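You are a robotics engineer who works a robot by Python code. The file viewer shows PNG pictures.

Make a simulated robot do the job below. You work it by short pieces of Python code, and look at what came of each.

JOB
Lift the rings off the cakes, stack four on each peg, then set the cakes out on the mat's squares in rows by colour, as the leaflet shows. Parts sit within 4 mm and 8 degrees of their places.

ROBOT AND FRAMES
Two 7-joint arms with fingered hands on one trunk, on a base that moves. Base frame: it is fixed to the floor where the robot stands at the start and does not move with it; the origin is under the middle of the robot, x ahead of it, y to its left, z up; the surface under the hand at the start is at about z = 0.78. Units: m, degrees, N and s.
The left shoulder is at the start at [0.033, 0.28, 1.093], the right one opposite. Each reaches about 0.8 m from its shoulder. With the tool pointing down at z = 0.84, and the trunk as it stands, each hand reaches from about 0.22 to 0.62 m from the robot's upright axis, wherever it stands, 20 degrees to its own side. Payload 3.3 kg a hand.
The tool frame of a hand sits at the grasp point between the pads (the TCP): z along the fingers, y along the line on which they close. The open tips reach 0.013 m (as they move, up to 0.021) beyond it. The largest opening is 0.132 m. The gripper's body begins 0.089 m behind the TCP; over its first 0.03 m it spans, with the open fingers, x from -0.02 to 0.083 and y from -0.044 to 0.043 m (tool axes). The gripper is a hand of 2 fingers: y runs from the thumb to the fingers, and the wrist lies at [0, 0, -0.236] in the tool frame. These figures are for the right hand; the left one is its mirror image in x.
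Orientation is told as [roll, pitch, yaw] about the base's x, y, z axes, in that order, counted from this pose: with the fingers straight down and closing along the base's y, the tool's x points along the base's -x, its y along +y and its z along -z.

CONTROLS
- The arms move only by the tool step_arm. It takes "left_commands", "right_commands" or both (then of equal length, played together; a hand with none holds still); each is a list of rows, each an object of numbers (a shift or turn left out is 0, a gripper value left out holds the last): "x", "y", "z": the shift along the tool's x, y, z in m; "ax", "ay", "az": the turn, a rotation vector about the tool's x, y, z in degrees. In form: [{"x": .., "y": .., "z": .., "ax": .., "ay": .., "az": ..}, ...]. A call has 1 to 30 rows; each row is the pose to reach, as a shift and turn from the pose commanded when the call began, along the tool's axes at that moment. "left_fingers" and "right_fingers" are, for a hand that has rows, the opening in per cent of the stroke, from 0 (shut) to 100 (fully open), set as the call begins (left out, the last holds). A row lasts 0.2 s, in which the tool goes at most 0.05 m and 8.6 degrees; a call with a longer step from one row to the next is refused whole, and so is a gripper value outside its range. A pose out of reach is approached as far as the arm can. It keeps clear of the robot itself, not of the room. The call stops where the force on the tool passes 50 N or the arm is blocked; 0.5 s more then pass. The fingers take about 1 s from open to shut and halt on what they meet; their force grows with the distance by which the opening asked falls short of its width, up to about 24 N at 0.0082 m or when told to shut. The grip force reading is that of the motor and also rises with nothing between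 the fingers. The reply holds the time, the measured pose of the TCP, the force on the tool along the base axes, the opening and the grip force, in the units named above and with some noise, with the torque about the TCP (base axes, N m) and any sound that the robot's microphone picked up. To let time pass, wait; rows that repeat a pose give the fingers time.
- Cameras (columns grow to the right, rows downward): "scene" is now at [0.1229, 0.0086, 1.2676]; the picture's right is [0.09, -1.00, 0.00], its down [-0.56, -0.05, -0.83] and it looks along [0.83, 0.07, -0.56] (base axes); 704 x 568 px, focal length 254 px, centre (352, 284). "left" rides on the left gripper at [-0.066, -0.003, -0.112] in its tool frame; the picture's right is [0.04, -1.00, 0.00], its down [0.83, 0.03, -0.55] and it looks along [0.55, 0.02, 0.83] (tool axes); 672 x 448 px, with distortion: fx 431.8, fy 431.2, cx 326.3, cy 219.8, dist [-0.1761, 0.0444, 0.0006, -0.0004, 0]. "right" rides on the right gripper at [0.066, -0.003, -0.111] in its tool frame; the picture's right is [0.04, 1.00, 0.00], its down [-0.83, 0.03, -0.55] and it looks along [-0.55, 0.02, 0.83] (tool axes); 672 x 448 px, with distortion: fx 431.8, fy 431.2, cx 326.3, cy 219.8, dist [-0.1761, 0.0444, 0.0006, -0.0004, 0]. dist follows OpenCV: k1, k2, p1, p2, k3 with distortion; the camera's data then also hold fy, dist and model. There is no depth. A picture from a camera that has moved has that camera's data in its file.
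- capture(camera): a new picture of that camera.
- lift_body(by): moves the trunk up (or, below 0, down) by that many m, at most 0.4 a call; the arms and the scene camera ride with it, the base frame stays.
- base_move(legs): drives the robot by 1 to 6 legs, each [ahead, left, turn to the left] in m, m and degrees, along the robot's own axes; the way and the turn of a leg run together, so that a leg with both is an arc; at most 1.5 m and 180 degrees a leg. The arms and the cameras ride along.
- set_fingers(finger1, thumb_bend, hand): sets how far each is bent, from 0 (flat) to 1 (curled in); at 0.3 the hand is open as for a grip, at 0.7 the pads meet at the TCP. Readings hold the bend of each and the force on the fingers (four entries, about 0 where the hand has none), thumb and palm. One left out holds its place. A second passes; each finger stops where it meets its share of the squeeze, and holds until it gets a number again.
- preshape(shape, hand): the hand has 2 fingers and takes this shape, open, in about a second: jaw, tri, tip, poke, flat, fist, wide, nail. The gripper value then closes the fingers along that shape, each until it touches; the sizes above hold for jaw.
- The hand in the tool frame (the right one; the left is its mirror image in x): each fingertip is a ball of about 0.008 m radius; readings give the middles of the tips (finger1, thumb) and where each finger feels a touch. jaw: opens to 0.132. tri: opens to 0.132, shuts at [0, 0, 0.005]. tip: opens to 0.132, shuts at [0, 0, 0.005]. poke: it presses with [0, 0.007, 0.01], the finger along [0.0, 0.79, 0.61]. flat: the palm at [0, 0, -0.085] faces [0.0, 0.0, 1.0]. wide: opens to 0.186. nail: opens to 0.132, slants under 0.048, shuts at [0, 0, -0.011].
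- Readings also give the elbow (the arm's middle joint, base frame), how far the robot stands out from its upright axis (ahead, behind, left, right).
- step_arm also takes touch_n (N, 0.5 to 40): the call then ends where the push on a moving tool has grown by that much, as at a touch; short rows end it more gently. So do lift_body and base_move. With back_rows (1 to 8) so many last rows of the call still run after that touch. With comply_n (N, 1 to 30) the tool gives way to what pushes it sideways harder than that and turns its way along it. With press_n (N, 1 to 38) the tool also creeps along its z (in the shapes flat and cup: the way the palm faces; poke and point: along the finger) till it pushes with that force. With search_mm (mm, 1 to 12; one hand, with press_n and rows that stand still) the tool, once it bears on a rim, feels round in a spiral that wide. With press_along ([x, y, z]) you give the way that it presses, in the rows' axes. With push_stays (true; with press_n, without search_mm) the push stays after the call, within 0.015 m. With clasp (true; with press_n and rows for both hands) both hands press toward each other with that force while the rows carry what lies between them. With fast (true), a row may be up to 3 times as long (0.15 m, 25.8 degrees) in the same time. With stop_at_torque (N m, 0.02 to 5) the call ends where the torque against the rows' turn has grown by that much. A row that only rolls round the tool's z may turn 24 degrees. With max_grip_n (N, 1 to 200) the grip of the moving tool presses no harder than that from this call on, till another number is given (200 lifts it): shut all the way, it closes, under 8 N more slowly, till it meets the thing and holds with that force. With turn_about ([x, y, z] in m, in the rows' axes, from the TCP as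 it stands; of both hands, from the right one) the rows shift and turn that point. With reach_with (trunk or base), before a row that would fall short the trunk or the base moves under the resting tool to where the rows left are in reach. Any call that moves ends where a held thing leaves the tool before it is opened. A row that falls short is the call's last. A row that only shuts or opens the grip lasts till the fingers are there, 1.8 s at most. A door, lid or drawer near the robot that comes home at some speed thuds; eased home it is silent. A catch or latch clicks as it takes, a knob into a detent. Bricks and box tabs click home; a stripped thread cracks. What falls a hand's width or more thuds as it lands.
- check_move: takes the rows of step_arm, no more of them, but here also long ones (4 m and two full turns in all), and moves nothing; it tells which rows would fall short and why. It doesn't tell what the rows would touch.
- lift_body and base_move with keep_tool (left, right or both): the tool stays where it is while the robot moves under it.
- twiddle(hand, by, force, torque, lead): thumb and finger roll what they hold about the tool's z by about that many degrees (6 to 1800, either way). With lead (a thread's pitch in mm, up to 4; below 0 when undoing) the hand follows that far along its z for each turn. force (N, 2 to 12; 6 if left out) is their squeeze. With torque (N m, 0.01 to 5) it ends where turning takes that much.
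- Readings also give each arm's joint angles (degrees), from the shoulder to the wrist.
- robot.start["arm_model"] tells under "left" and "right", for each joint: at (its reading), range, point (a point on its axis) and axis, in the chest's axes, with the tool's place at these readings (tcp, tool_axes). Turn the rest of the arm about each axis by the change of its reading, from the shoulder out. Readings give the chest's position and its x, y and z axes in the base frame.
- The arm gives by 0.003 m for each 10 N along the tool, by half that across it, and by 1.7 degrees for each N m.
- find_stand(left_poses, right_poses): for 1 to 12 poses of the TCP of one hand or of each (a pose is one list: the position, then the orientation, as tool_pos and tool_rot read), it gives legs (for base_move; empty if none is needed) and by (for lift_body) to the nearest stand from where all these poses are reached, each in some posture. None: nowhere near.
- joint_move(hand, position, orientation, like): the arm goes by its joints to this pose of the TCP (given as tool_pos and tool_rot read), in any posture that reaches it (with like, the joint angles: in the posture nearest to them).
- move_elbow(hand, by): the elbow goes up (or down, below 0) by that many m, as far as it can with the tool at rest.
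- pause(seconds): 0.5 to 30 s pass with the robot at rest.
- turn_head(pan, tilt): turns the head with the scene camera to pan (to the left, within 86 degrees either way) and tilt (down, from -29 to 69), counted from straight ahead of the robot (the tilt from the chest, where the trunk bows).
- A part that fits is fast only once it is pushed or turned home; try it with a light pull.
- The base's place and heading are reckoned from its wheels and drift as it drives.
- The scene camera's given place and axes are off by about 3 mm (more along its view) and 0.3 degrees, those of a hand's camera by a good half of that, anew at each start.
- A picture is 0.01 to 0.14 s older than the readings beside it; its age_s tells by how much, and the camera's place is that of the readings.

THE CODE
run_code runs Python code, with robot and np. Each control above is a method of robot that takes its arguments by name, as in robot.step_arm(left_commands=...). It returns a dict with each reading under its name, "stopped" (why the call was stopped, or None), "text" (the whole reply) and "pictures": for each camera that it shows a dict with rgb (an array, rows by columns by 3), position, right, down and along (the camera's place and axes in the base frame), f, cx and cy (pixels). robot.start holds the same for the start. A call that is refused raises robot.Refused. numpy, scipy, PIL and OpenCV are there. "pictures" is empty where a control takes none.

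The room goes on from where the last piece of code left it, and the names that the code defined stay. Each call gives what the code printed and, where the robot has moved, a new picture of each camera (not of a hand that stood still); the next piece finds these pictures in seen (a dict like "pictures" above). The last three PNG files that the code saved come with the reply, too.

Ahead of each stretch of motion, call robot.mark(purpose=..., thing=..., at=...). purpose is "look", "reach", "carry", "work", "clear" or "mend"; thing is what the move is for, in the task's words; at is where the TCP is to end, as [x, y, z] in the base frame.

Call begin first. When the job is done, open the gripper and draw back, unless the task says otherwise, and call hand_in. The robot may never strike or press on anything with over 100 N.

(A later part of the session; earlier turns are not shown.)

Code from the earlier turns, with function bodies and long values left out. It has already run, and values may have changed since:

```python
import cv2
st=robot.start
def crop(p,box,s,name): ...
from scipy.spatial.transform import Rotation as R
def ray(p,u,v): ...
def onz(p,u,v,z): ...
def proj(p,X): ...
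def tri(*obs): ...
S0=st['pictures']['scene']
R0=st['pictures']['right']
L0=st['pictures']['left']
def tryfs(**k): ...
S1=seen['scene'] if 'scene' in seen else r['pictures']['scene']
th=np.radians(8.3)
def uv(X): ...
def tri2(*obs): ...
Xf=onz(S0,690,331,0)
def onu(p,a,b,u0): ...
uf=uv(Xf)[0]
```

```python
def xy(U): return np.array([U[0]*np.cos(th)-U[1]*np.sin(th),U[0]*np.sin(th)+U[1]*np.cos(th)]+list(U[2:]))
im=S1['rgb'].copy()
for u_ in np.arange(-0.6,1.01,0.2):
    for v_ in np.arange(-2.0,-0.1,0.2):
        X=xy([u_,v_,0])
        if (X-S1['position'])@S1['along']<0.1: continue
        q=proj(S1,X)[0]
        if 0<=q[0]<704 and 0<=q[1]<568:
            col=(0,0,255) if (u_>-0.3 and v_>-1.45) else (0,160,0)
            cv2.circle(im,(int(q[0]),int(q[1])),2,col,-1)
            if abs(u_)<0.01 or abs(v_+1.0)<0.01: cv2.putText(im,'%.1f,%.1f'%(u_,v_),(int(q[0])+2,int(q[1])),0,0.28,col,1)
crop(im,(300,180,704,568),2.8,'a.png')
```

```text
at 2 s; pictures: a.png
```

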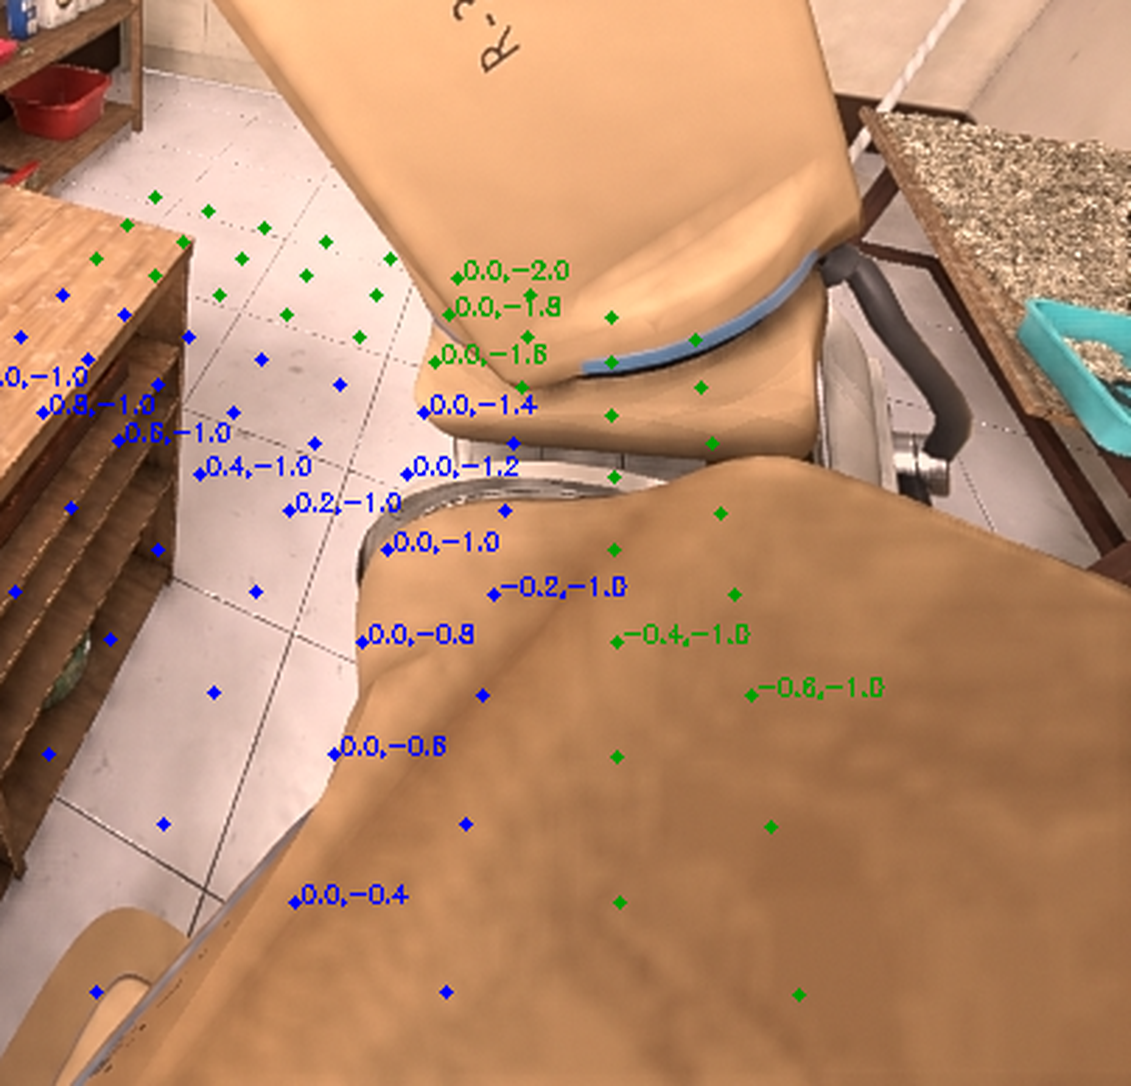

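```python
robot.mark(purpose="reach",thing="rings on the cakes (drive round the table)",at=[0.55,-0.79,1.10])
r=robot.base_move(legs=[[0.035,-0.745,8.3]])
def brief(r,keys=('stopped','time_s','robot x, y, heading','left_tool_pos','left_tool_rot','right_tool_pos','right_tool_rot','stands out')):
    for k in keys: print(k,r.get(k))
brief(r); print(uv(r['robot x, y, heading'][:2]))
print(r['text'][:300])
```

```text
stopped None
time_s 5.9
robot x, y, heading [0.0839, -0.7295, 8.0]
left_tool_pos [0.4336, -0.5225, 1.0693]
left_tool_rot [-0.1, 0.1, 8.1]
right_tool_pos [0.4875, -0.7804, 1.1022]
right_tool_rot [-0.2, 0.1, 8.1]
stands out [0.47, 0.281, 0.362, 0.343]
[-0.0223 -0.734 ]
time_s: 5.9
left_tool_pos: [0.4336, -0.5225, 1.0693]
left_tool_rot: [-0.1, 0.1, 8.1]
left_contact_force: [-0.8, 0.1, 0.4]
left_ft_torque: [-0.02, -0.03, 0.03]
left_finger_gap: 0.1319
left_gripper_force: 0.0
left_shape: jaw
left_bend: [0.3, 0.3]
left_finger forces: [0.0, 0.0, 0.0, 0.0, 0.0, 0.0]
left
at 6 s; pictures: scene, right, left
```

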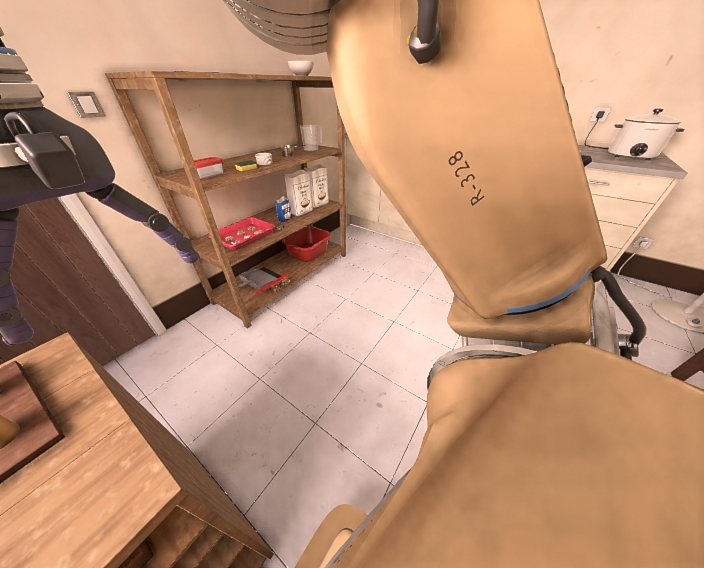

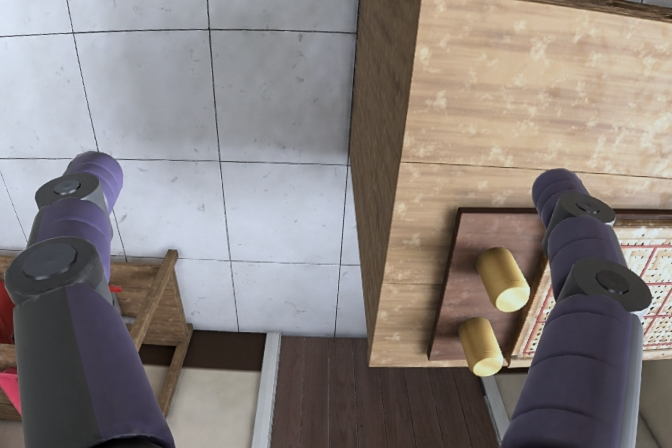

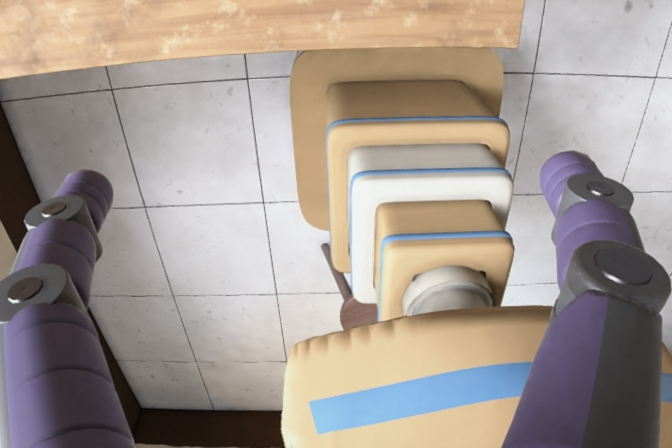

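```python
S2=seen['scene'];R2=seen['right'];L2=seen['left']
for n,p,a,b,z in [('shelf foot',S2,248,327,0),('shelf foot R',R2,188,328,0),('shelf foot R front',R2,172,251,0),('door bottom',S2,105,365,0),('door frame',S2,163,335,0),('door bottom R',R2,300,336,0),('table far r',S2,66,333,.78),('table far r R',R2,369,367,.78),('table nr',S2,183,490,.78),('table nr L',L2,518,47,.78),('table foot',S2,272,558,0),('table far foot R',R2,349,160,0),('stool',L2,355,312,0.45),('stool',L2,324,245,0.0)]:
    print(n,uv(onz(p,a,b,z)))
print([onz(L2,a,b,0.17)[:2]-np.array(r['robot x, y, heading'][:2]) for a,b in [(400,48),(292,100)]])
```

```text
shelf foot [ 1.2753 -1.3579  0.    ]
shelf foot R [ 1.6694 -1.3733  0.    ]
shelf foot R front [ 1.2623 -1.3697  0.    ]
door bottom [ 1.7001 -0.7068  0.    ]
door frame [ 1.6621 -1.0032  0.    ]
door bottom R [ 1.6887 -0.9039  0.    ]
table far r [ 0.8717 -0.7486  0.78  ]
table far r R [ 0.8685 -0.7562  0.78  ]
table nr [ 0.3295 -0.7526  0.78  ]
table nr L [ 0.3389 -0.7604  0.78  ]
table foot [ 0.3379 -0.7412  0.    ]
table far foot R [ 0.881  -0.7548  0.    ]
stool [-0.3357 -0.6222  0.45  ]
stool [-0.4701 -0.5404  0.    ]
[array([0.2335, 0.0217]), array([0.0828, 0.2587])]
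at 6 s; pictures: none, as the robot has not moved
```

```python
from scipy.optimize import least_squares, minimize
AM=st['arm_model']
def fk(h,q,full=False):
    m=AM[h];Rm=np.eye(3);t=np.zeros(3);pts=[];axs=[]
    for i in range(7):
        a=np.array(m['axis'][i]);a=a/np.linalg.norm(a);p=np.array(m['point'][i])
        pts.append(Rm@p+t);axs.append(Rm@a)
        d=np.radians(q[i]-m['at'][i]);K=np.array([[0,-a[2],a[1]],[a[2],0,-a[0]],[-a[1],a[0],0]])
        Ri=np.eye(3)+np.sin(d)*K+(1-np.cos(d))*K@K
        t=t+Rm@(p-Ri@p);Rm=Rm@Ri
    P=Rm@np.array(m['tcp'])+t;T=Rm@np.array(m['tool_axes']).T
    return (P,T,np.array(pts),np.array(axs)) if full else (P,T)
for h in ('left','right'):
    P,T,pts,axs=fk(h,[0]*7,True);print(h,P,'\n',T,'\n',np.c_[pts,axs])
# drive clearance
def sim(p0,legs,n=25):
    out=[np.array(p0,float)]
    for a,l,t in legs:
        for k in range(n):
            p=out[-1];hd=np.radians(p[2]+t/n/2)
            out.append(p+np.array([(a*np.cos(hd)-l*np.sin(hd))/n,(a*np.sin(hd)+l*np.cos(hd))/n,t/n]))
    return np.array(out)
ang=np.linspace(0,np.pi/2,6)
def outline(hx=0.275,hy=0.26,rc=0.06):
    pts=[]
    for sx in(1,-1):
        for sy in(1,-1):
            pts+=[[sx*(hx-rc+rc*np.cos(a)),sy*(hy-rc+rc*np.sin(a))] for a in ang]
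    for s in np.linspace(-1,1,21): pts+=[[hx,s*(hy-rc)],[-hx,s*(hy-rc)],[s*(hx-rc),hy],[s*(hx-rc),-hy]]
    return np.array(pts)
OL=outline();SH=np.array([[x,y] for x in(-0.06,0.03,0.12,0.22) for y in(-0.36,0.36)])
def drect(P,r_):
    dx=np.maximum(r_[0]-P[:,0],P[:,0]-r_[1]);dy=np.maximum(r_[2]-P[:,1],P[:,1]-r_[3])
    return np.where((dx<0)&(dy<0),np.maximum(dx,dy),np.hypot(np.maximum(dx,0),np.maximum(dy,0))).min()
OBS=dict(table=(0.335,0.875,-0.755,0.35),shelf=(1.265,1.7,-2.5,-1.36),wall=(1.63,2,-3,1),stool=(-0.7,-0.335,-0.8,-0.45),side=(-1,-0.48,-2,-0.87),lwall=(-1,2,0.45,1))
def clear(path):
    res={k:9 for k in OBS}
    for p in path:
        c,s=np.cos(np.radians(p[2])),np.sin(np.radians(p[2]));M=np.array([[c,s],[-s,c]])
        for k,o in OBS.items():
            res[k]=min(res[k],drect(OL@M+p[:2],o))
            if k in('shelf','wall','lwall'): res[k]=min(res[k],drect(SH@M+p[:2],o))
    return {k:round(float(v),3) for k,v in res.items()}
p0=[-0.022,-0.734,-0.3]
for legs in ([[0.02,-0.12,0],[0.06,-0.45,90.3],[0,-0.3,0]],[[0.03,-0.1,0],[0.04,-0.46,90.3],[0,-0.3,0]]):
    pa=sim(p0,legs);print(pa[-1],clear(pa[12:]))
```

```text
left [ 0.019   0.2801 -0.7954] 
 [[ 0.0001  1.      0.0037]
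 [ 1.     -0.0001  0.0005]
 [ 0.0005  0.0037 -1.    ]] 
 [[ 0.016   0.2136  0.0009  0.     -1.     -0.0005]
 [ 0.016   0.2797  0.001   1.     -0.0001  0.0036]
 [ 0.0163  0.2797 -0.0864 -0.0037 -0.0006  1.    ]
 [ 0.0454  0.2798 -0.2901 -0.     -1.     -0.0005]
 [ 0.0178  0.2799 -0.4883  1.     -0.0001  0.0036]
 [ 0.018   0.28   -0.559  -0.     -1.     -0.0006]
 [ 0.0183  0.28   -0.6141 -0.0037 -0.0005  1.    ]]
right [ 0.0187 -0.2805 -0.7957] 
 [[ 0.      1.      0.0034]
 [ 1.     -0.0001  0.0005]
 [ 0.0005  0.0034 -1.    ]] 
 [[ 0.016  -0.2147  0.0007  0.     -1.     -0.0005]
 [ 0.016  -0.2808  0.0007 -1.     -0.     -0.0036]
 [ 0.0163 -0.2807 -0.0867  0.0035  0.0005 -1.    ]
 [ 0.0453 -0.2807 -0.2904 -0.     -1.     -0.0005]
 [ 0.0177 -0.2806 -0.4885 -1.      0.0001 -0.0035]
 [ 0.0179 -0.2806 -0.5593 -0.     -1.     -0.0005]
 [ 0.0181 -0.2805 -0.6143  0.0034  0.0005 -1.    ]]
[ 0.6212 -1.1031 90.    ] {'table': 0.062, 'shelf': 0.345, 'wall': 0.649, 'stool': 0.033, 'side': 0.179, 'lwall': 0.881}
[ 0.6249 -1.1022 90.    ] {'table': 0.051, 'shelf': 0.343, 'wall': 0.645, 'stool': 0.039, 'side': 0.187, 'lwall': 0.872}
at 6 s; pictures: none, as the robot has not moved
```

```python
robot.mark(purpose="reach",thing="rings on the cakes (drive round the table)",at=list(xy([0.72,-0.71,1.10])))
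robot.turn_head(pan=-5,tilt=38)
r=robot.base_move(legs=[[0.02,-0.12,0],[0.06,-0.45,90.3],[0,-0.3,0]])
brief(r); print(uv(r['robot x, y, heading'][:2]))
```

```text
stopped None
time_s 14.4
robot x, y, heading [0.7725, -0.9841, 99.0]
left_tool_pos [0.5541, -0.6355, 1.068]
left_tool_rot [-0.1, 0.1, 99.1]
right_tool_pos [0.811, -0.5775, 1.1031]
right_tool_rot [-0.3, 0.2, 99.1]
stands out [0.47, 0.287, 0.362, 0.342]
[ 0.6223 -1.0853]
at 14 s; pictures: scene, right, left
```

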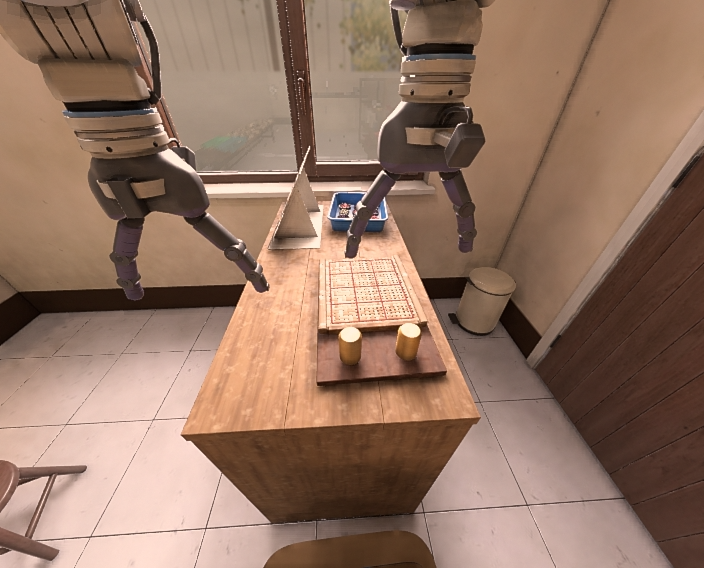

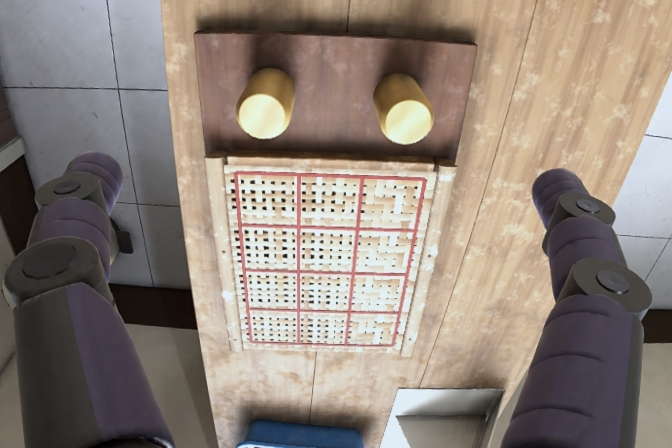

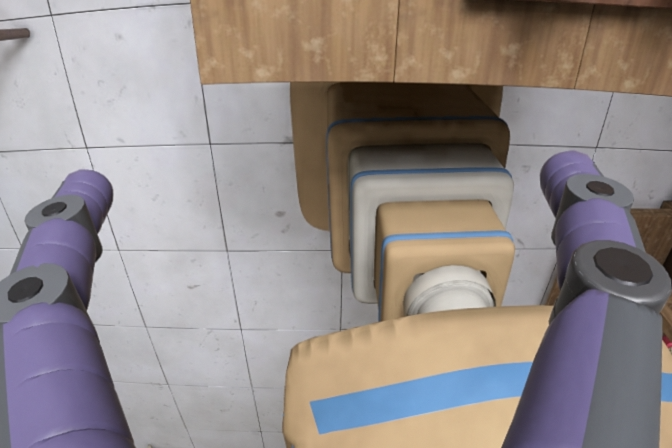

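```python
S3=seen['scene'];R3=seen['right'];L3=seen['left']
crop(S3,(300,170,420,250),10,'a.png')
crop(R3,(180,20,500,370),3.5,'b.png')
for n,p,a,b,z in [('table nr',S3,182,434,.78),('table far r',S3,480,418,.78),('bin',S3,492,283,.3),('bin foot',S3,475,333,0),('pedal',S3,450,317,0.03),('door frame',S3,530,367,0),('wall corner',S3,497,318,0),('tray',S3,327,219,.83),('tray',S3,388,219,.83),('tray',S3,386,193,.83),('tray',S3,333,193,.83),('sill',S3,435,193,.85),('easel',S3,319,247,.78)]:
    print(n,uv(onz(p,a,b,z)))
for n,a,b in [('pegA top',(350,333),(407,122)),('pegB top',(409,329),(263,116)),('board',(317,382),(476,43)),('board',(447,372),(194,33)),('grid',(330,322),(425.5,178)),('grid',(416.5,317),(236,173)),('grid',(330,262),(395.5,344.5)),('grid',(395,259),(250,342))]:
    X,e=tri((S3,*a),(R3,*b));print(n,uv(X),e)
```

```text
table nr [ 0.3436 -0.7563  0.78  ]
table far r [ 0.8763 -0.7682  0.78  ]
bin [1.5786 0.2025 0.3   ]
bin foot [1.5005 0.0675 0.    ]
pedal [1.3751 0.1909 0.03  ]
door frame [ 1.6986 -0.1986  0.    ]
wall corner [1.7123 0.1864 0.    ]
tray [0.5968 0.0162 0.83  ]
tray [ 0.8446 -0.0012  0.83  ]
tray [0.8928 0.311  0.83  ]
tray [0.626  0.3294 0.83  ]
sill [1.1161 0.2356 0.85  ]
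easel [ 0.5644 -0.1211  0.78  ]
pegA top [ 0.6488 -0.6303  0.8724] [0.0022, 0.0022]
pegB top [ 0.7677 -0.6301  0.8751] [0.0023, 0.0023]
board [ 0.5794 -0.6887  0.8019] [0.0018, 0.0018]
board [ 0.843  -0.6829  0.7987] [0.001, 0.001]
grid [ 0.6084 -0.5521  0.8227] [0.004, 0.004]
grid [ 0.8055 -0.5566  0.8335] [0.0023, 0.0023]
grid [ 0.6078 -0.31    0.8333] [0.001, 0.001]
grid [ 0.8004 -0.3279  0.8498] [0.0031, 0.0031]
at 14 s; pictures: a.png, b.png
```

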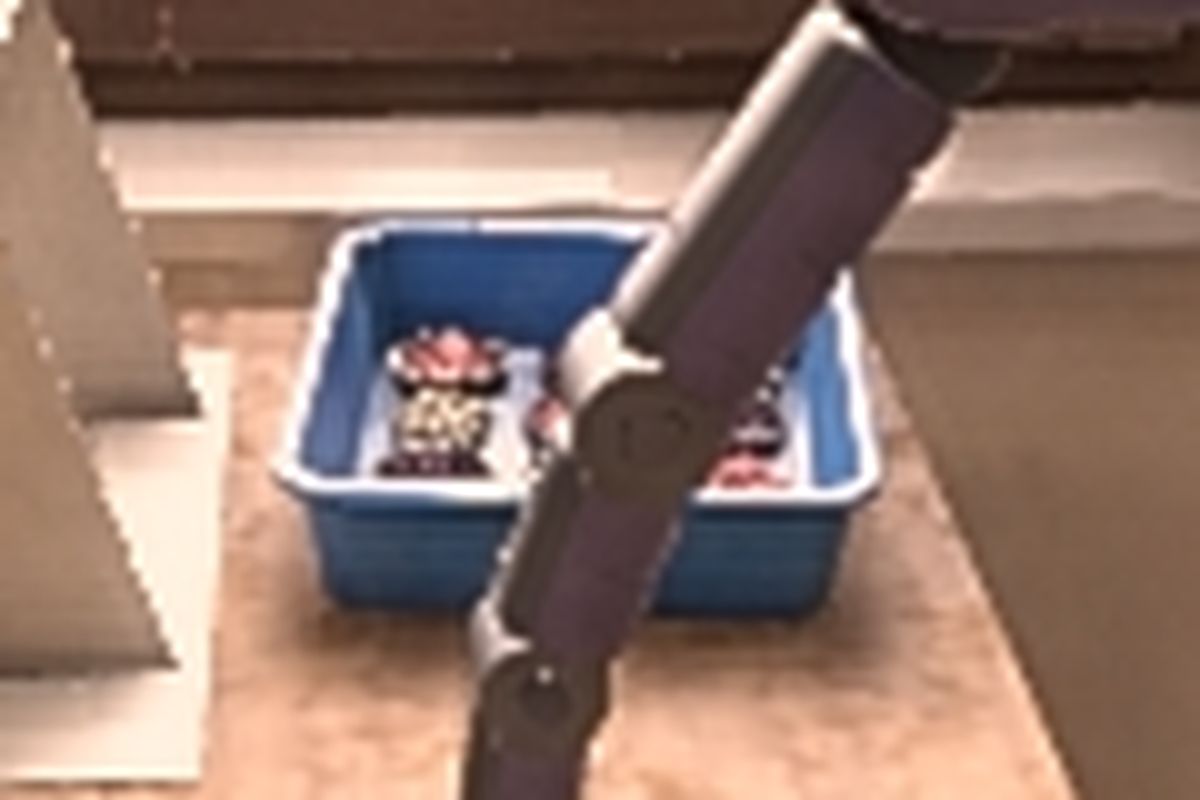

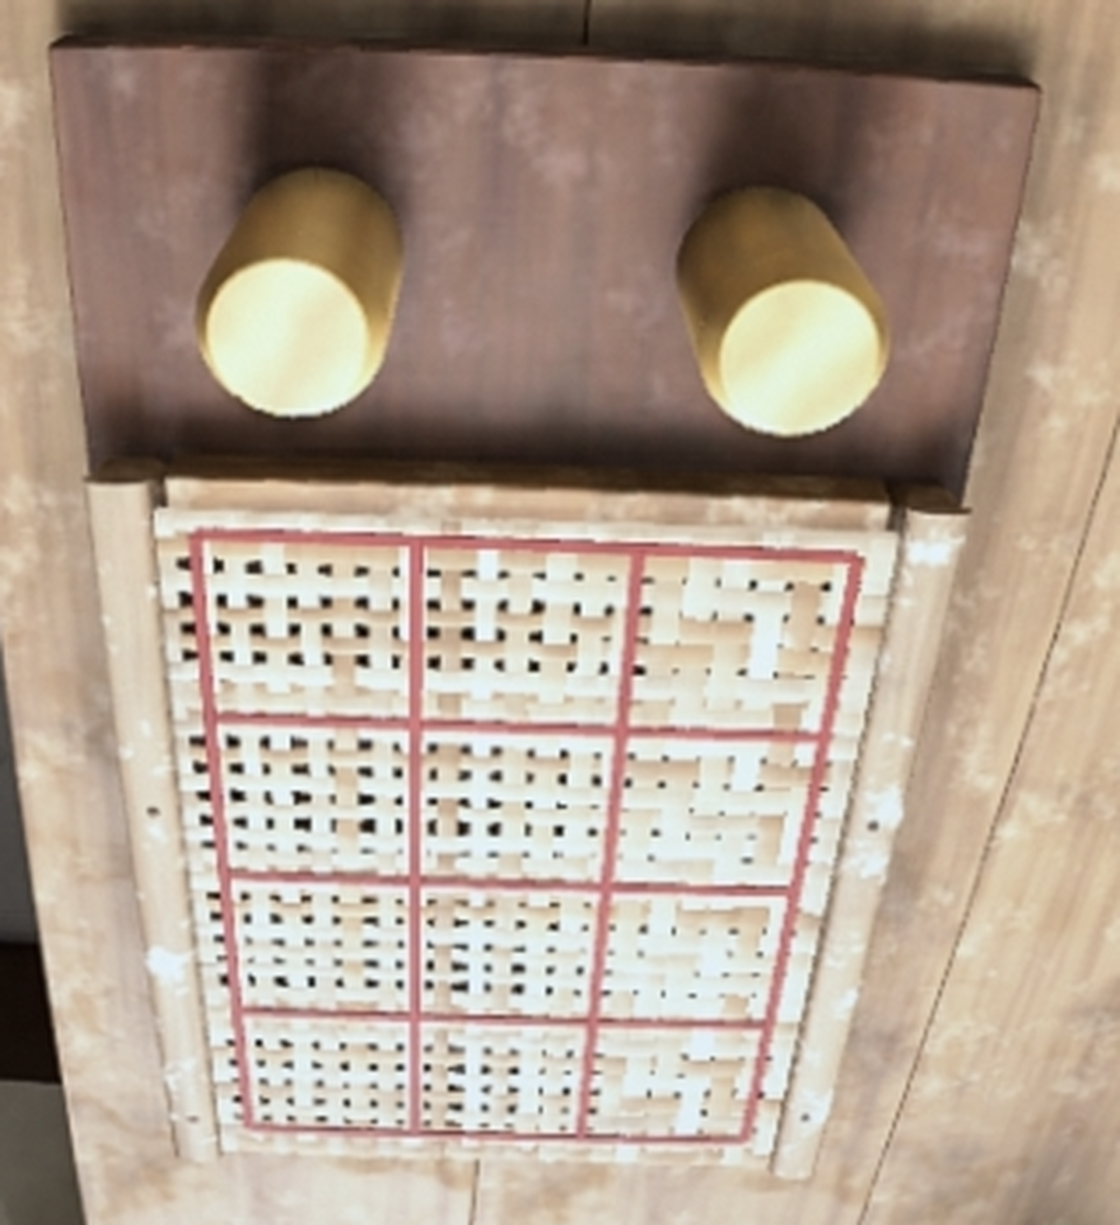

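```python
import time
CH_P=np.array([0.0183,0.0,1.0938]);CH_R=np.array(st['chest axes']).T
RDOWN=np.diag([-1.,1,-1])
def Rtool(rpy): return R.from_euler('xyz',rpy,degrees=True).as_matrix()@RDOWN
LIM={h:np.array(AM[h]['range'],float) for h in AM}
def jac(h,q):
    P,T,pts,axs=fk(h,q,True)
    return P,T,np.vstack([np.cross(axs,P-pts).T,axs.T]),pts
def rv(M):
    c=(np.trace(M)-1)/2;v=np.array([M[2,1]-M[1,2],M[0,2]-M[2,0],M[1,0]-M[0,1]])/2;s=np.linalg.norm(v)
    return v if s<1e-9 else v*np.arctan2(s,c)/s
def ik(h,P,T,q0,it=60,null=0.3):
    q=np.array(q0,float);lo,hi=LIM[h].T;mid=(lo+hi)/2;hr=(hi-lo)/2
    for k in range(it):
        p,t,J,_=jac(h,q);e=np.r_[P-p,0.3*rv(T@t.T)];J=J*np.array([1,1,1,.3,.3,.3])[:,None]
        Ji=J.T@np.linalg.inv(J@J.T+1e-5*np.eye(6))
        g=-((q-mid)/hr)**7*null*(k<it-6)
        dq=Ji@e+(np.eye(7)-Ji@J)@g
        n=np.abs(dq).max()
        if n>0.3:dq*=0.3/n
        q=np.clip(q+np.degrees(dq),lo,hi)
    p,t=fk(h,q);err=np.linalg.norm(np.r_[P-p,0.3*rv(T@t.T)])
    return q,err,np.minimum(q-lo,hi-q).min()
def tochest(stand,U,yaw_room,lift=0,pitch=0):
    c,s=np.cos(np.radians(stand[2])),np.sin(np.radians(stand[2]));Rb=np.array([[c,-s,0],[s,c,0],[0,0,1]])
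    Pb=Rb.T@(np.array(U)-[stand[0],stand[1],0]);Tb=Rb.T@Rtool([0,pitch,yaw_room])
    return CH_R.T@(Pb-CH_P-[0,0,lift]),CH_R.T@Tb
rng=np.random.default_rng(0)
def sols(h,P,T,n=14):
    out=[]
    for k in range(n):
        q0=rng.uniform(*LIM[h].T);q,e,m=ik(h,P,T,q0)
        if e<1e-3 and not any(np.abs(q-o[0]).max()<15 for o in out): out.append((q,m))
    return sorted(out,key=lambda o:-o[1])
t0=time.time()
stand=(1.18,-0.19,270)
TG=dict(tubfar=(0.655,0.24,0.795),tubfar2=(0.795,0.24,0.795),tubnear=(0.795,0.04,0.795),mid=(0.70,-0.15,0.92),matnear=(0.775,-0.32,0.835),matfar=(0.64,-0.52,0.835),pegA=(0.65,-0.63,0.81))
for lift in (0.0,):
  for n,U in TG.items():
    P,T=tochest(stand,U,180,lift)
    for q,m in sols('right',P,T)[:4]:
        e=CH_R@fk('right',q,True)[2][3]+CH_P+[0,0,lift]
        print(lift,n,np.round(q),round(m),'elbow',np.round(e,2))
print(time.time()-t0)
```

```text
0.0 tubnear [ 68. 115. 122. 128.  77.   4.  30.] 7 elbow [-0.1  -0.53  1.14]
0.0 matfar [-25. 124.   3.  99. -56.  25. 116.] 23 elbow [ 0.14 -0.52  1.22]
0.0 matfar [-42. 109.  41.  93. -83.  13. 107.] 1 elbow [ 0.13 -0.55  1.16]
0.0 pegA [-56. 138.  19.  68. -50.  38. 116.] 9 elbow [ 0.24 -0.47  1.18]
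0.0 pegA [ 105.   13.  110.   56.   78.   22. -159.] 6 elbow [ 0.31 -0.37  1.14]
2.7824666500091553
at 14 s; pictures: none, as the robot has not moved
```

```python
def fkv(h,Q):
    m=AM[h];N=len(Q);Rm=np.tile(np.eye(3),(N,1,1));t=np.zeros((N,3));pts=np.zeros((N,7,3));axs=np.zeros((N,7,3))
    for i in range(7):
        a=np.array(m['axis'][i]);a=a/np.linalg.norm(a);p=np.array(m['point'][i])
        pts[:,i]=Rm@p+t;axs[:,i]=Rm@a
        d=np.radians(Q[:,i]-m['at'][i])[:,None,None];K=np.array([[0,-a[2],a[1]],[a[2],0,-a[0]],[-a[1],a[0],0]])
        Ri=np.eye(3)+np.sin(d)*K+(1-np.cos(d))*(K@K)
        t=t+np.einsum('nij,nj->ni',Rm,p-Ri@p);Rm=Rm@Ri
    return Rm@np.array(m['tcp'])+t,Rm@np.array(m['tool_axes']).T,pts,axs
def ik5(h,P,Z,Q0,it=50,null=0.0):
    Q=Q0.copy();lo,hi=LIM[h].T;mid=(lo+hi)/2;hr=(hi-lo)/2
    for k in range(it):
        p,T,pts,axs=fkv(h,Q);z=T[:,:,2]
        e=np.c_[P-p,0.3*(Z-z)]
        J=np.concatenate([np.cross(axs,p[:,None]-pts),0.3*np.cross(axs,z[:,None])],2).transpose(0,2,1)[:,:,:6]
        Ji=J.transpose(0,2,1)@np.linalg.inv(J@J.transpose(0,2,1)+(1e-3 if k<it/2 and null==0 else 1e-5)*np.eye(6))
        dq=np.einsum('nij,nj->ni',Ji,e)
        if null and k<it-5:
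            g=(np.exp(-(Q-lo)/12)-np.exp(-(hi-Q)/12))[:,:6]*null
            dq+=g-np.einsum('nij,nj->ni',Ji@J,g)
        n=np.abs(dq).max(1,keepdims=True);dq*=np.minimum(1,0.4/(n+1e-12))
        Q[:,:6]=np.clip(Q[:,:6]+np.degrees(dq),lo[:6],hi[:6])
    p,T,pts,axs=fkv(h,Q);err=np.linalg.norm(np.c_[P-p,0.3*(Z-T[:,:,2])],axis=1)
    return Q,err,np.minimum(Q-lo,hi-Q)[:,:6].min(1),pts
def scan(h,stand,U,lift,n=150,show=3):
    P,T=tochest(stand,U,180,lift)
    Q0=rng.uniform(LIM[h][:,0],LIM[h][:,1],(n,7));Q0[:,6]=0
    Q,e,m,pts=ik5(h,P,T[:,2],Q0,40);ok=e<2e-3
    if not ok.any(): return []
    Q,e,m,pts=ik5(h,P,T[:,2],Q[ok],40,null=0.5)
    out=[]
    for i in np.argsort(-m):
        if e[i]<1e-3 and not any(np.abs(Q[i]-o[0]).max()<40 for o in out): out.append((Q[i],m[i],CH_R@pts[i,3]+CH_P+[0,0,lift]))
    return out[:show]
t0=time.time()
for lift in (0.0,0.12,0.2):
  print('lift',lift)
  for n,U in TG.items():
    o=scan('right',(1.18,-0.19,270),U,lift)
    print(' ',n,' | '.join('%s m%d ez%.2f'%(np.round(q[:6]).astype(int),m,e[2]) for q,m,e in o))
print(time.time()-t0)
```

```text
lift 0.0
  tubfar [110 147 -11  15  63 -93] m0 ez1.05
  tubfar2 
  tubnear [ 63 116 128 128  74   4] m10 ez1.15
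  mid 
  matnear 
  matfar [126  10 118  99  51  26] m28 ez1.23 | [-25 125   2  99 -55  25] m22 ez1.23
  pegA [114  15 126  65  59  34] m21 ez1.17 | [ 114   48 -132   58  -74   25] m9 ez1.15 | [-55 139  17  69 -48  39] m7 ez1.19
lift 0.12
  tubfar 
  tubfar2 [-65   1 132  19 -79 -45] m0 ez1.13
  tubnear [ 97 118 116 115  64 -13] m19 ez1.19 | [ -56   64 -101  113   80  -18] m4 ez1.14
  mid 
  matnear 
  matfar [104  13 122  91  55  10] m24 ez1.25 | [ 100   73 -118   88  -69    3] m15 ez1.21 | [-51 123   7  93 -38  15] m14 ez1.28
  pegA [ 92  18 125  48  62  21] m22 ez1.19 | [  91   46 -121   47  -63   20] m20 ez1.19 | [ 49  28  35  42 -70 -98] m13 ez1.05
lift 0.2
  tubfar 
  tubfar2 [-65  13  31  13 -47  41] m0 ez1.17 | [-66  12 -40  16  46  40] m0 ez1.17
  tubnear [119 122 104 101  57 -20] m25 ez1.21 | [ -44   59 -100   99   66  -24] m17 ez1.18 | [  -4  -10  134  102   53 -105] m9 ez1.01
  mid [  13  120 -120  138   18  -17] m5 ez1.41 | [133  68  91 138  53 -17] m5 ez1.35
  matnear [ 81   7 135 133  64 -38] m10 ez1.21 | [-10  83 -36 134 -54 -37] m10 ez1.24 | [ 30  86 -80 134 -48 -37] m10 ez1.25
  matfar [  78   68 -109   78  -57    1] m27 ez1.25 | [ 87  13 122  77  58   0] m24 ez1.25 | [  19   13   40   85    0 -105] m10 ez1.03
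  pegA [ 42  27  22  37 -38 -81] m34 ez1.11 | [ 45  17  24  39  34 -82] m32 ez1.11 | [  76   35 -128   27  -50   32] m19 ez1.20
1.6709580421447754
at 14 s; pictures: none, as the robot has not moved
```

```python
for n,a,b,z in [('tub bottom l',333,230.5,.78),('tub bottom r',382,231.5,.78)]+[('rim near l',328,218.5,z) for z in(.84,.85,.86)]+[('rim near r',387.5,219.5,z) for z in(.84,.85,.86)]+[('rim far l',334,192.5,z) for z in(.84,.85,.86)]+[('floor far',350,205,.785),('cake1',344.5,205.5,.805),('cake2',344,211.5,.805),('cake3',343.5,217,.805),('cakeR',375,217,.805),('table end',322,201,.78)]:
    print(n,uv(onz(S3,a,b,z)))
print(uv(onz(R0,455,362,.85)),uv(onz(R0,672,312,.85)),uv(onz(R0,660,345,.85)))
```

```text
tub bottom l [0.6189 0.0125 0.78  ]
tub bottom r [ 0.822  -0.0111  0.78  ]
rim near l [ 0.6015 -0.002   0.84  ]
rim near l [ 0.602  -0.0249  0.85  ]
rim near l [ 0.6026 -0.0478  0.86  ]
rim near r [ 0.8366 -0.0281  0.84  ]
rim near r [ 0.8316 -0.0503  0.85  ]
rim near r [ 0.8266 -0.0726  0.86  ]
rim far l [0.6311 0.3064 0.84  ]
rim far l [0.6309 0.2762 0.85  ]
rim far l [0.6308 0.246  0.86  ]
floor far [0.7084 0.2794 0.785 ]
cake1 [0.6782 0.2226 0.805 ]
cake2 [0.6722 0.1499 0.805 ]
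cake3 [0.667  0.0891 0.805 ]
cakeR [0.8044 0.0794 0.805 ]
table end [0.5667 0.3586 0.78  ]
[ 0.7995 -0.03    0.85  ] [0.7511 0.2752 0.85  ] [0.8215 0.2846 0.85  ]
at 14 s; pictures: none, as the robot has not moved
```

```python
TUB=[(0.635,0.225,0.80),(0.775,0.225,0.80),(0.775,0.02,0.80),(0.635,0.02,0.80),(0.775,0.02,0.88),(0.635,0.225,0.88)]
MAT=[(0.628,-0.313,0.835),(0.76,-0.313,0.835),(0.76,-0.512,0.835),(0.628,-0.512,0.835),(0.76,-0.313,0.88)]
PEG=[(0.64,-0.62,0.812),(0.64,-0.62,0.90),(0.76,-0.62,0.90)]
# margin map in shoulder-relative coordinates (right arm; left is its mirror)
xs=np.arange(-0.6,0.66,0.05);ys=np.arange(-0.85,0.31,0.05);zs=np.array([-0.2,-0.275,-0.35,-0.425,-0.5,-0.575,-0.65])
G=np.array([[x,y,z] for x in xs for y in ys for z in zs])
wr=G+[0,0,0.236]-[0.034,-0.28,0];ok=np.linalg.norm(wr,axis=1)<0.57
Gk=G[ok];print(len(Gk));n=24
t0=time.time()
Pc=(Gk-[CH_P[0],0,0])@CH_R;Z=CH_R.T@np.array([0,0,-1.])
Q0=rng.uniform(LIM['right'][:,0],LIM['right'][:,1],(len(Gk)*n,7));Q0[:,6]=0
PP=np.repeat(Pc,n,0)
Q,e,m,pts=ik5('right',PP,Z,Q0,25)
Q,e,m,pts=ik5('right',PP,Z,Q,20,null=0.5)
m[e>2e-3]=-10
M=np.full(len(G),-10.);M[ok]=m.reshape(-1,n).max(1);M=M.reshape(len(xs),len(ys),len(zs))
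print(time.time()-t0)
for k in (1,3,5):
    print('TCP below chest by',zs[k]);print('     ',' '.join('%3d'%round(y*100) for y in ys[::-1]))
    for i in range(len(xs)-1,-1,-1): print('%5.2f'%xs[i],' '.join('  .' if v<0 else '%3d'%v for v in M[i,::-1,k]))
```

```text
.   .   .   .   .   .   .   .   7  14  14  11  11  14  13  14  17   .   .   .   .   .   .   .
 0.50   .   .   .   .   .   .   .   0  12  18  18  17  16  15  17  16   9  13   .   .   .   .   .   .
 0.45   .   .   .   .   .   .   .  11  21  21  21  19  17  15  15  21  21  20  14  15   .   .   .   .
 0.40   .   .   .   .   .   .   6  16  24  23  22  20  17  15  12  19  23  24  20  14  15   .   .   .
 0.35   .   .   .   .   .   .   9  18  27  25  23  20  17  13  15  19  26  27  27  24  13   .   .   .
 0.30   .   .   .   .   .   0  10  19  24  17  12  10   9  12  16  22  26  31  31  30  25  14   .   .
 0.25   .   .   .   .   .   0   8  17  13   6   0   .   .   0   4  11  20  30  33  34  32  26  10   .
 0.20   .   .   .   .   .   .   5  13   4   .   .   .   .   .   .   2  12  23  33  34  36  34  20   .
 0.15   .   .   .   .   .   .   0   7   .   .   .   .   .   .   .   .   5  16  29  34  34  32  36   .
 0.10   .   .   .   .   .   .   .   .   .   .   .   .   .   .   .   .   0  12  25  32  31  32  39   .
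 0.05   .   .   .   .   .   .   .   .   .   .   .   .   .   .   .   .   .  10  23  31  29  29  39   .
 0.00   .   .   .   .   .   .   .   .   .   .   .   .   .   .   .   .   .  11  24  27  25  29  37   .
-0.05   .   .   .   .   .   .   .   .   .   .   .   .   .   .   .   .   2  13  24  23  26  27  36   .
-0.10   .   .   .   .   .   .   .   .   .   .   .   .   .   .   .   .   7  18  20  20  19  24  24   .
-0.15   .   .   .   .   .   .   .   .   .   .   .   .   .   .   .   .   6   9  10   8  17  22  17   .
-0.20   .   .   .   .   .   .   .   .   .   .   .   1   1   .   4   .   .   2   6   8  12  17   .   .
-0.25   .   .   .   .   .   .   .   .   .   .   .   3  12  12   8   4   1   .   0   3  12  15   .   .
-0.30   .   .   .   .   .   .   .   .   .   .   .   0   8  12  10   8   6   5   4   2  12   .   .   .
-0.35   .   .   .   .   .   .   .   .   .   .   .   .   2   8  11  10   8   7   7   5   .   .   .   .
-0.40   .   .   .   .   .   .   .   .   .   .   .   .   .   0   4   7   6   0   7   .   .   .   .   .
-0.45   .   .   .   .   .   .   .   .   .   .   .   .   .   .   .   .   .   .   .   .   .   .   .   .
-0.50   .   .   .   .   .   .   .   .   .   .   .   .   .   .   .   .   .   .   .   .   .   .   .   .
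-0.55   .   .   .   .   .   .   .   .   .   .   .   .   .   .   .   .   .   .   .   .   .   .   .   .
-0.60   .   .   .   .   .   .   .   .   .   .   .   .   .   .   .   .   .   .   .   .   .   .   .   .
TCP below chest by -0.425
       30  25  20  15  10   5   0  -5 -10 -15 -20 -25 -30 -35 -40 -45 -50 -55 -60 -65 -70 -75 -80 -85
 0.65   .   .   .   .   .   .   .   .   .   .   .   .   .   .   .   .   .   .   .   .   .   .   .   .
 0.60   .   .   .   .   .   .   .   .   .   .   .   .   .   .   .   .   .   .   .   .   .   .   .   .
 0.55   .   .   .   .   .   .   .   .   .  10  17  23  27  28  16   .   .   .   .   .   .   .   .   .
 0.50   .   .   .   .   .   .   .   4  11  16  22  22  22  22  22  29  28   .   .   .   .   .   .   .
 0.45   .   .   .   .   .   .   1   6  19  22  23  23  23  23  23  24  22  27  26   .   .   .   .   .
 0.40   .   .   .   .   .   .   3  14  23  22  24  24  22  23  22  23  24  23  24  28   .   .   .   .
 0.35   .   .   .   .   .   .   7  17  23  24  23  23  23  22  23  20  24  23  23  24  25   .   .   .
 0.30   .   .   .   .   .   3   8  17  23  23  23  22  21  22  21  22  23  24  23  24  28   .   .   .
 0.25   .   .   .   .   .   3   6  14  21  22  17  15  14  16  16  21  22  24  24  21  25  28   .   .
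 0.20   .   .   .   .   0   0   3  10  18  13   8   5   5   7  12  19  27  35  44  40  27  28   .   .
 0.15   .   .   .   .   2   0   .   4  10   6   1   .   .   0   5  12  20  30  41  44  46  33   .   .
 0.10   .   .   .   .   2   .   .   .   1   1   .   .   .   .   0   7  16  27  36  41  45  52  25   .
 0.05   .   .   .   .   2   .   .   .   .   0   .   .   .   .   .   5  14  24  34  38  42  48  31   .
 0.00   .   .   .   .   2   .   .   .   .   0   .   .   .   .   .   6  15  25  35  38  43  28  28   .
-0.05   .   .   .   .   2   .   .   .   .   0   .   .   .   .   1   9  17  28  38  42  44  38  23   .
-0.10   .   .   .   .   1   0   .   .   .   .   0   0   0   2   7  14  22  32  38  38  32  31   .   .
-0.15   .   .   .   .   .   1   .   .   .   .   .   3   8  10  15  21  24  26  27  26  26  20   .   .
-0.20   .   .   .   .   .   4   0   .   .   .   .   4  15  19  20  14  22  23  24  16  25  19   .   .
-0.25   .   .   .   .   .   1   2   .   .   .   .   3  12  20  21  22  22  23  17  18  18   .   .   .
-0.30   .   .   .   .   .   .   5   2   .   .   .   0   7  15  20  21  22  22  22  15   .   .   .   .
-0.35   .   .   .   .   .   .   1   7   4   0   .   .   2   8  13  17  18  16   9   .   .   .   .   .
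-0.40   .   .   .   .   .   .   .   0   3   .   .   .   0   0   2   3   1   0   .   .   .   .   .   .
-0.45   .   .   .   .   .   .   .   .   .   .   .   0   0   .   .   .   .   .   .   .   .   .   .   .
-0.50   .   .   .   .   .   .   .   .   .   .   .   .   .   .   .   .   .   .   .   .   .   .   .   .
-0.55   .   .   .   .   .   .   .   .   .   .   .   .   .   .   .   .   .   .   .   .   .   .   .   .
-0.60   .   .   .   .   .   .   .   .   .   .   .   .   .   .   .   .   .   .   .   .   .   .   .   .
TCP below chest by -0.575
       30  25  20  15  10   5   0  -5 -10 -15 -20 -25 -30 -35 -40 -45 -50 -55 -60 -65 -70 -75 -80 -85
 0.65   .   .   .   .   .   .   .   .   .   .   .   .   .   .   .   .   .   .   .   .   .   .   .   .
 0.60   .   .   .   .   .   .   .   .   .   .   .   .   .   .   .   .   .   .   .   .   .   .   .   .
 0.55   .   .   .   .   .   .   .   .   .   .   .   .   .   .   .   .   .   .   .   .   .   .   .   .
 0.50   .   .   .   .   .   .   .   .   .   .   .   .   .   .   .   .   .   .   .   .   .   .   .   .
 0.45   .   .   .   .   .   .   .   .   .  16  24  29  31  29  32  15   .   .   .   .   .   .   .   .
 0.40   .   .   .   .   .   .   .   8  18  24  31  33  34  33  36  39  36   .   .   .   .   .   .   .
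 0.35   .   .   .   .   .   .   6  15  22  29  31  33  35  36  38  37  39  41  15   .   .   .   .   .
 0.30   .   .   .   .   .   1  11  18  26  28  31  34  36  37  39  40  42  40  42   .   .   .   .   .
 0.25   .   .   .   .   .   5  14  21  25  28  30  34  36  38  42  38  44  44  47  38   .   .   .   .
 0.20   .   .   .   .   .   9  17  24  29  30  31  35  38  39  39  48  49  52  50  44  12   .   .   .
 0.15   .   .   .   .   1  12  21  28  30  32  35  33  33  34  38  43  50  58  56  55  32   .   .   .
 0.10   .   .   .   .   3  13  23  29  31  34  32  29  29  29  33  39  45  54  39  60  40   .   .   .
 0.05   .   .   .   .   4  15  25  30  32  34  30  26  26  28  31  37  44  52  49  63  43   .   .   .
 0.00   .   .   .   .   3  14  25  30  31  35  31  27  27  28  32  37  44  38  56  49  41   .   .   .
-0.05   .   .   .   .   2  13  23  29  31  27  28  31  30  31  34  39  46  44  52  45  37   .   .   .
-0.10   .   .   .   .   0  10  20  25  27  22  25  28  33  36  39  41  47  39  47  44  28   .   .   .
-0.15   .   .   .   .   .   8  16  19  17  18  20  25  31  34  37  39  38  43  40  35   .   .   .   .
-0.20   .   .   .   .   .   4  13  19  19  18  21  22  24  30  33  34  36  37  34  23   .   .   .   .
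-0.25   .   .   .   .   .   .   9  18  19  18  19  20  24  26  28  30  31  28  22   .   .   .   .   .
-0.30   .   .   .   .   .   .   2  13  21  19  20  21  21  20  25  25  25  16   .   .   .   .   .   .
-0.35   .   .   .   .   .   .   .   .  12  22  21  21  21  20  20  18  10   .   .   .   .   .   .   .
-0.40   .   .   .   .   .   .   .   .   .   .   8   7   7   7   8   .   .   .   .   .   .   .   .   .
-0.45   .   .   .   .   .   .   .   .   .   .   .   .   .   .   .   .   .   .   .   .   .   .   .   .
-0.50   .   .   .   .   .   .   .   .   .   .   .   .   .   .   .   .   .   .   .   .   .   .   .   .
-0.55   .   .   .   .   .   .   .   .   .   .   .   .   .   .   .   .   .   .   .   .   .   .   .   .
-0.60   .   .   .   .   .   .   .   .   .   .   .   .   .   .   .   .   .   .   .   .   .   .   .   .
at 14 s; pictures: none, as the robot has not moved
```

```python
from scipy.interpolate import RegularGridInterpolator as RGI
MI=RGI((xs,ys,zs[::-1]),np.maximum(M[:,:,::-1],-10),bounds_error=False,fill_value=-10)
def ext(hd): 
    c,s=np.cos(np.radians(hd)),np.sin(np.radians(hd));return -(OL@np.array([[c,s],[-s,c]]))[:,0].min()
def search(T,top=6,heads=range(60,301,10),hands=('right','left')):
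    T=np.array(T);res=[]
    for h in hands:
      for hd in heads:
        c,s=np.cos(np.radians(hd)),np.sin(np.radians(hd));best=None
        for du in (0.03,0.06,0.1,0.15):
          u_=0.88+ext(hd)+du
          for v_ in np.arange(-0.7,-0.09,0.025):
            for lift in (0.05,0.1,0.15,0.2,0.25,0.3):
                d=T[:,:2]-[u_,v_];x=c*d[:,0]+s*d[:,1];y=-s*d[:,0]+c*d[:,1]
                if h=='left':y=-y
                z=T[:,2]-1.094-lift
                reach=0.558-np.sqrt((x-0.034)**2+(y+0.28)**2+(z+0.236)**2).max()
                mm=min(MI(np.c_[x,y,z]).min()+5,reach*600)
                if best is None or mm>best[0]: best=(round(mm,1),h,hd,round(u_,3),round(v_,3),lift,round(reach,3))
        res.append(best)
    return sorted(res,key=lambda b:-b[0])[:top]
for n,T in (('all',TUB+MAT+PEG),('rings',TUB+PEG),('cakes',TUB+MAT)):
    print(n);[print('  ',b) for b in search(T)]
```

```text
all
   (np.float64(5.5), 'right', 250, np.float64(1.231), np.float64(-0.25), 0.05, np.float64(0.012))
   (np.float64(5.3), 'right', 260, np.float64(1.234), np.float64(-0.2), 0.05, np.float64(0.014))
   (np.float64(5.1), 'left', 100, np.float64(1.234), np.float64(-0.175), 0.05, np.float64(0.018))
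   (np.float64(4.7), 'left', 90, np.float64(1.24), np.float64(-0.225), 0.05, np.float64(0.014))
   (np.float64(3.7), 'right', 280, np.float64(1.204), np.float64(-0.1), 0.1, np.float64(0.011))
   (np.float64(2.4), 'right', 270, np.float64(1.2), np.float64(-0.15), 0.15, np.float64(0.004))
rings
   (np.float64(12.4), 'left', 90, np.float64(1.17), np.float64(-0.25), 0.1, np.float64(0.025))
   (np.float64(12.4), 'left', 100, np.float64(1.204), np.float64(-0.175), 0.1, np.float64(0.024))
   (np.float64(11.1), 'right', 270, np.float64(1.17), np.float64(-0.15), 0.15, np.float64(0.019))
   (np.float64(8.1), 'right', 260, np.float64(1.234), np.float64(-0.2), 0.05, np.float64(0.014))
   (np.float64(7.4), 'right', 250, np.float64(1.231), np.float64(-0.25), 0.05, np.float64(0.012))
   (np.float64(5.8), 'left', 80, np.float64(1.204), np.float64(-0.3), 0.05, np.float64(0.013))
cakes
   (np.float64(17.2), 'right', 260, np.float64(1.204), np.float64(-0.15), 0.2, np.float64(0.03))
   (np.float64(16.9), 'right', 270, np.float64(1.2), np.float64(-0.1), 0.2, np.float64(0.031))
   (np.float64(16.3), 'left', 90, np.float64(1.2), np.float64(-0.175), 0.2, np.float64(0.027))
   (np.float64(16.0), 'left', 100, np.float64(1.204), np.float64(-0.125), 0.2, np.float64(0.027))
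   (np.float64(15.6), 'right', 250, np.float64(1.231), np.float64(-0.2), 0.15, np.float64(0.03))
   (np.float64(14.8), 'right', 240, np.float64(1.25), np.float64(-0.25), 0.05, np.float64(0.033))
at 14 s; pictures: none, as the robot has not moved
```

```python
def track(h,stand,lift,path,q0,null=0.5):
    q=np.array([q0],float);out=[]
    for U in path:
        P,T=tochest(stand,U,180,lift)
        q,e,m,pts=ik5(h,P,T[:,2],q,25,null=null)
        out.append((q[0].copy(),e[0],m[0],CH_R@pts[0,3]+CH_P+[0,0,lift]))
    return out
def dens(W,step=0.03):
    W=np.array(W,float);o=[W[0]]
    for a,b in zip(W[:-1],W[1:]):
        n=max(1,int(np.ceil(np.linalg.norm(b-a)/step)));o+=[a+(b-a)*k/n for k in range(1,n+1)]
    return np.array(o)
W=[(0.635,0.225,0.80),(0.635,0.225,0.88),(0.775,0.225,0.88),(0.775,0.02,0.88),(0.775,0.02,0.80),(0.775,0.02,0.88),(0.64,-0.12,0.89),(0.62,-0.3,0.9),(0.64,-0.62,0.9),(0.64,-0.62,0.812),(0.64,-0.62,0.9),(0.76,-0.62,0.9),(0.76,-0.62,0.812)]
for stand,lift in (((1.165,-0.24,90),0.10),((1.165,-0.22,90),0.15),((1.165,-0.25,90),0.13),((1.2,-0.19,100),0.12),((1.18,-0.22,94),0.12)):
  for name,q0 in (('b',[92,18,125,48,62,21,0]),('a',[45,20,24,39,0,-82,0])):
    pa=dens(W);o=track('left',stand,lift,pa,q0)
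    print(stand,lift,name,'maxerr %.4f'%max(x[1] for x in o),'minmargin %.1f'%min(x[2] for x in o),'at',pa[np.argmin([x[2] for x in o])],'maxjump',np.abs(np.diff([x[0] for x in o],axis=0)).max().round())
o=track('left',(1.165,-0.24,90),0.10,pa,[92,18,125,48,62,21,0])
for U,x in list(zip(pa,o))[::3]: print(U,np.round(x[0][:6]),round(x[1],4),round(x[2]),x[3].round(2))
```

```text
(1.165, -0.24, 90) 0.1 b maxerr 0.0841 minmargin 0.0 at [ 0.6273 -0.4164  0.9   ] maxjump 56.0
(1.165, -0.24, 90) 0.1 a maxerr 0.3092 minmargin 0.0 at [0.663 0.225 0.88 ] maxjump 18.0
(1.165, -0.22, 90) 0.15 b maxerr 0.0061 minmargin 0.0 at [ 0.64  -0.62   0.812] maxjump 36.0
(1.165, -0.22, 90) 0.15 a maxerr 0.1873 minmargin 0.0 at [0.719 0.225 0.88 ] maxjump 17.0
(1.165, -0.25, 90) 0.13 b maxerr 0.0491 minmargin 0.0 at [0.635 0.225 0.8  ] maxjump 46.0
(1.165, -0.25, 90) 0.13 a maxerr 0.2447 minmargin 0.0 at [0.719 0.225 0.88 ] maxjump 14.0
(1.2, -0.19, 100) 0.12 b maxerr 0.0781 minmargin 0.0 at [0.635 0.225 0.8  ] maxjump 48.0
(1.2, -0.19, 100) 0.12 a maxerr 0.2491 minmargin 0.0 at [0.719 0.225 0.88 ] maxjump 13.0
(1.18, -0.22, 94) 0.12 b maxerr 0.0355 minmargin 0.0 at [0.635 0.225 0.8  ] maxjump 47.0
(1.18, -0.22, 94) 0.12 a maxerr 0.2642 minmargin 0.0 at [0.691 0.225 0.88 ] maxjump 20.0
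[0.635 0.225 0.8  ] [ 91.  24. 134.  33.  61.  33.] 0.0 13 [0.29 0.42 1.16]
[0.635 0.225 0.88 ] [106.  19. 130.  48.  62.  36.] 0.0 17 [0.3  0.4  1.23]
[0.719 0.225 0.88 ] [109.   2. 126.  70.  60.  27.] 0.0 21 [0.32 0.31 1.25]
[0.775  0.1957 0.88  ] [114. -10. 128.  89.  56.  21.] 0.0 13 [0.31 0.25 1.28]
[0.775  0.1079 0.88  ] [121. -13. 131. 115.  49.  11.] 0.0 10 [0.3  0.23 1.31]
[0.775 0.02  0.88 ] [124. -10. 130. 136.  46.  -0.] 0.0 8 [0.29 0.25 1.33]
[0.775 0.02  0.8  ] [105. -10. 132. 127.  51. -13.] 0.0 13 [0.32 0.25 1.23]
[0.775 0.02  0.88 ] [124. -10. 130. 136.  46.  -0.] 0.0 8 [0.29 0.25 1.33]
[ 0.7171 -0.04    0.8843] [125.   6. 120. 140.  46.  -2.] 0.0 4 [0.29 0.33 1.33]
[ 0.6593 -0.1     0.8886] [129.  22. 109. 137.  45.   1.] 0.0 7 [0.25 0.42 1.34]
[ 0.6343 -0.1714  0.8929] [133.  35.  95. 136.  47.   3.] 0.0 8 [0.21 0.47 1.33]
[ 0.6257 -0.2486  0.8971] [138.  48.  79. 134.  54.   4.] 0.0 10 [0.15 0.52 1.32]
[ 0.6218 -0.3291  0.9   ] [145.  62.  60. 127.  63.   7.] 0.0 17 [0.09 0.55 1.29]
[ 0.6273 -0.4164  0.9   ] [158.  83.  29. 112.  84.   5.] 0.0031 0 [0.02 0.57 1.22]
[ 0.6327 -0.5036  0.9   ] [ 61. 107. 131.  94.  80.   9.] 0.0 4 [-0.06  0.55  1.24]
[ 0.6382 -0.5909  0.9   ] [ 73. 126. 129.  67.  74.  20.] 0.0 10 [-0.15  0.5   1.24]
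[ 0.64   -0.62    0.8413] [ 88. 134. 124.  51.  68.  22.] 0.0 13 [-0.19  0.47  1.2 ]
[ 0.64   -0.62    0.8707] [ 82. 134. 127.  53.  71.  23.] 0.0 13 [-0.18  0.47  1.22]
[ 0.7  -0.62  0.9 ] [ 75. 134. 127.  70.  72.  20.] 0.0 12 [-0.18  0.47  1.25]
[ 0.76   -0.62    0.8707] [ 80. 137. 122.  78.  70.  14.] 0.0 10 [-0.19  0.46  1.23]
at 14 s; pictures: none, as the robot has not moved
```

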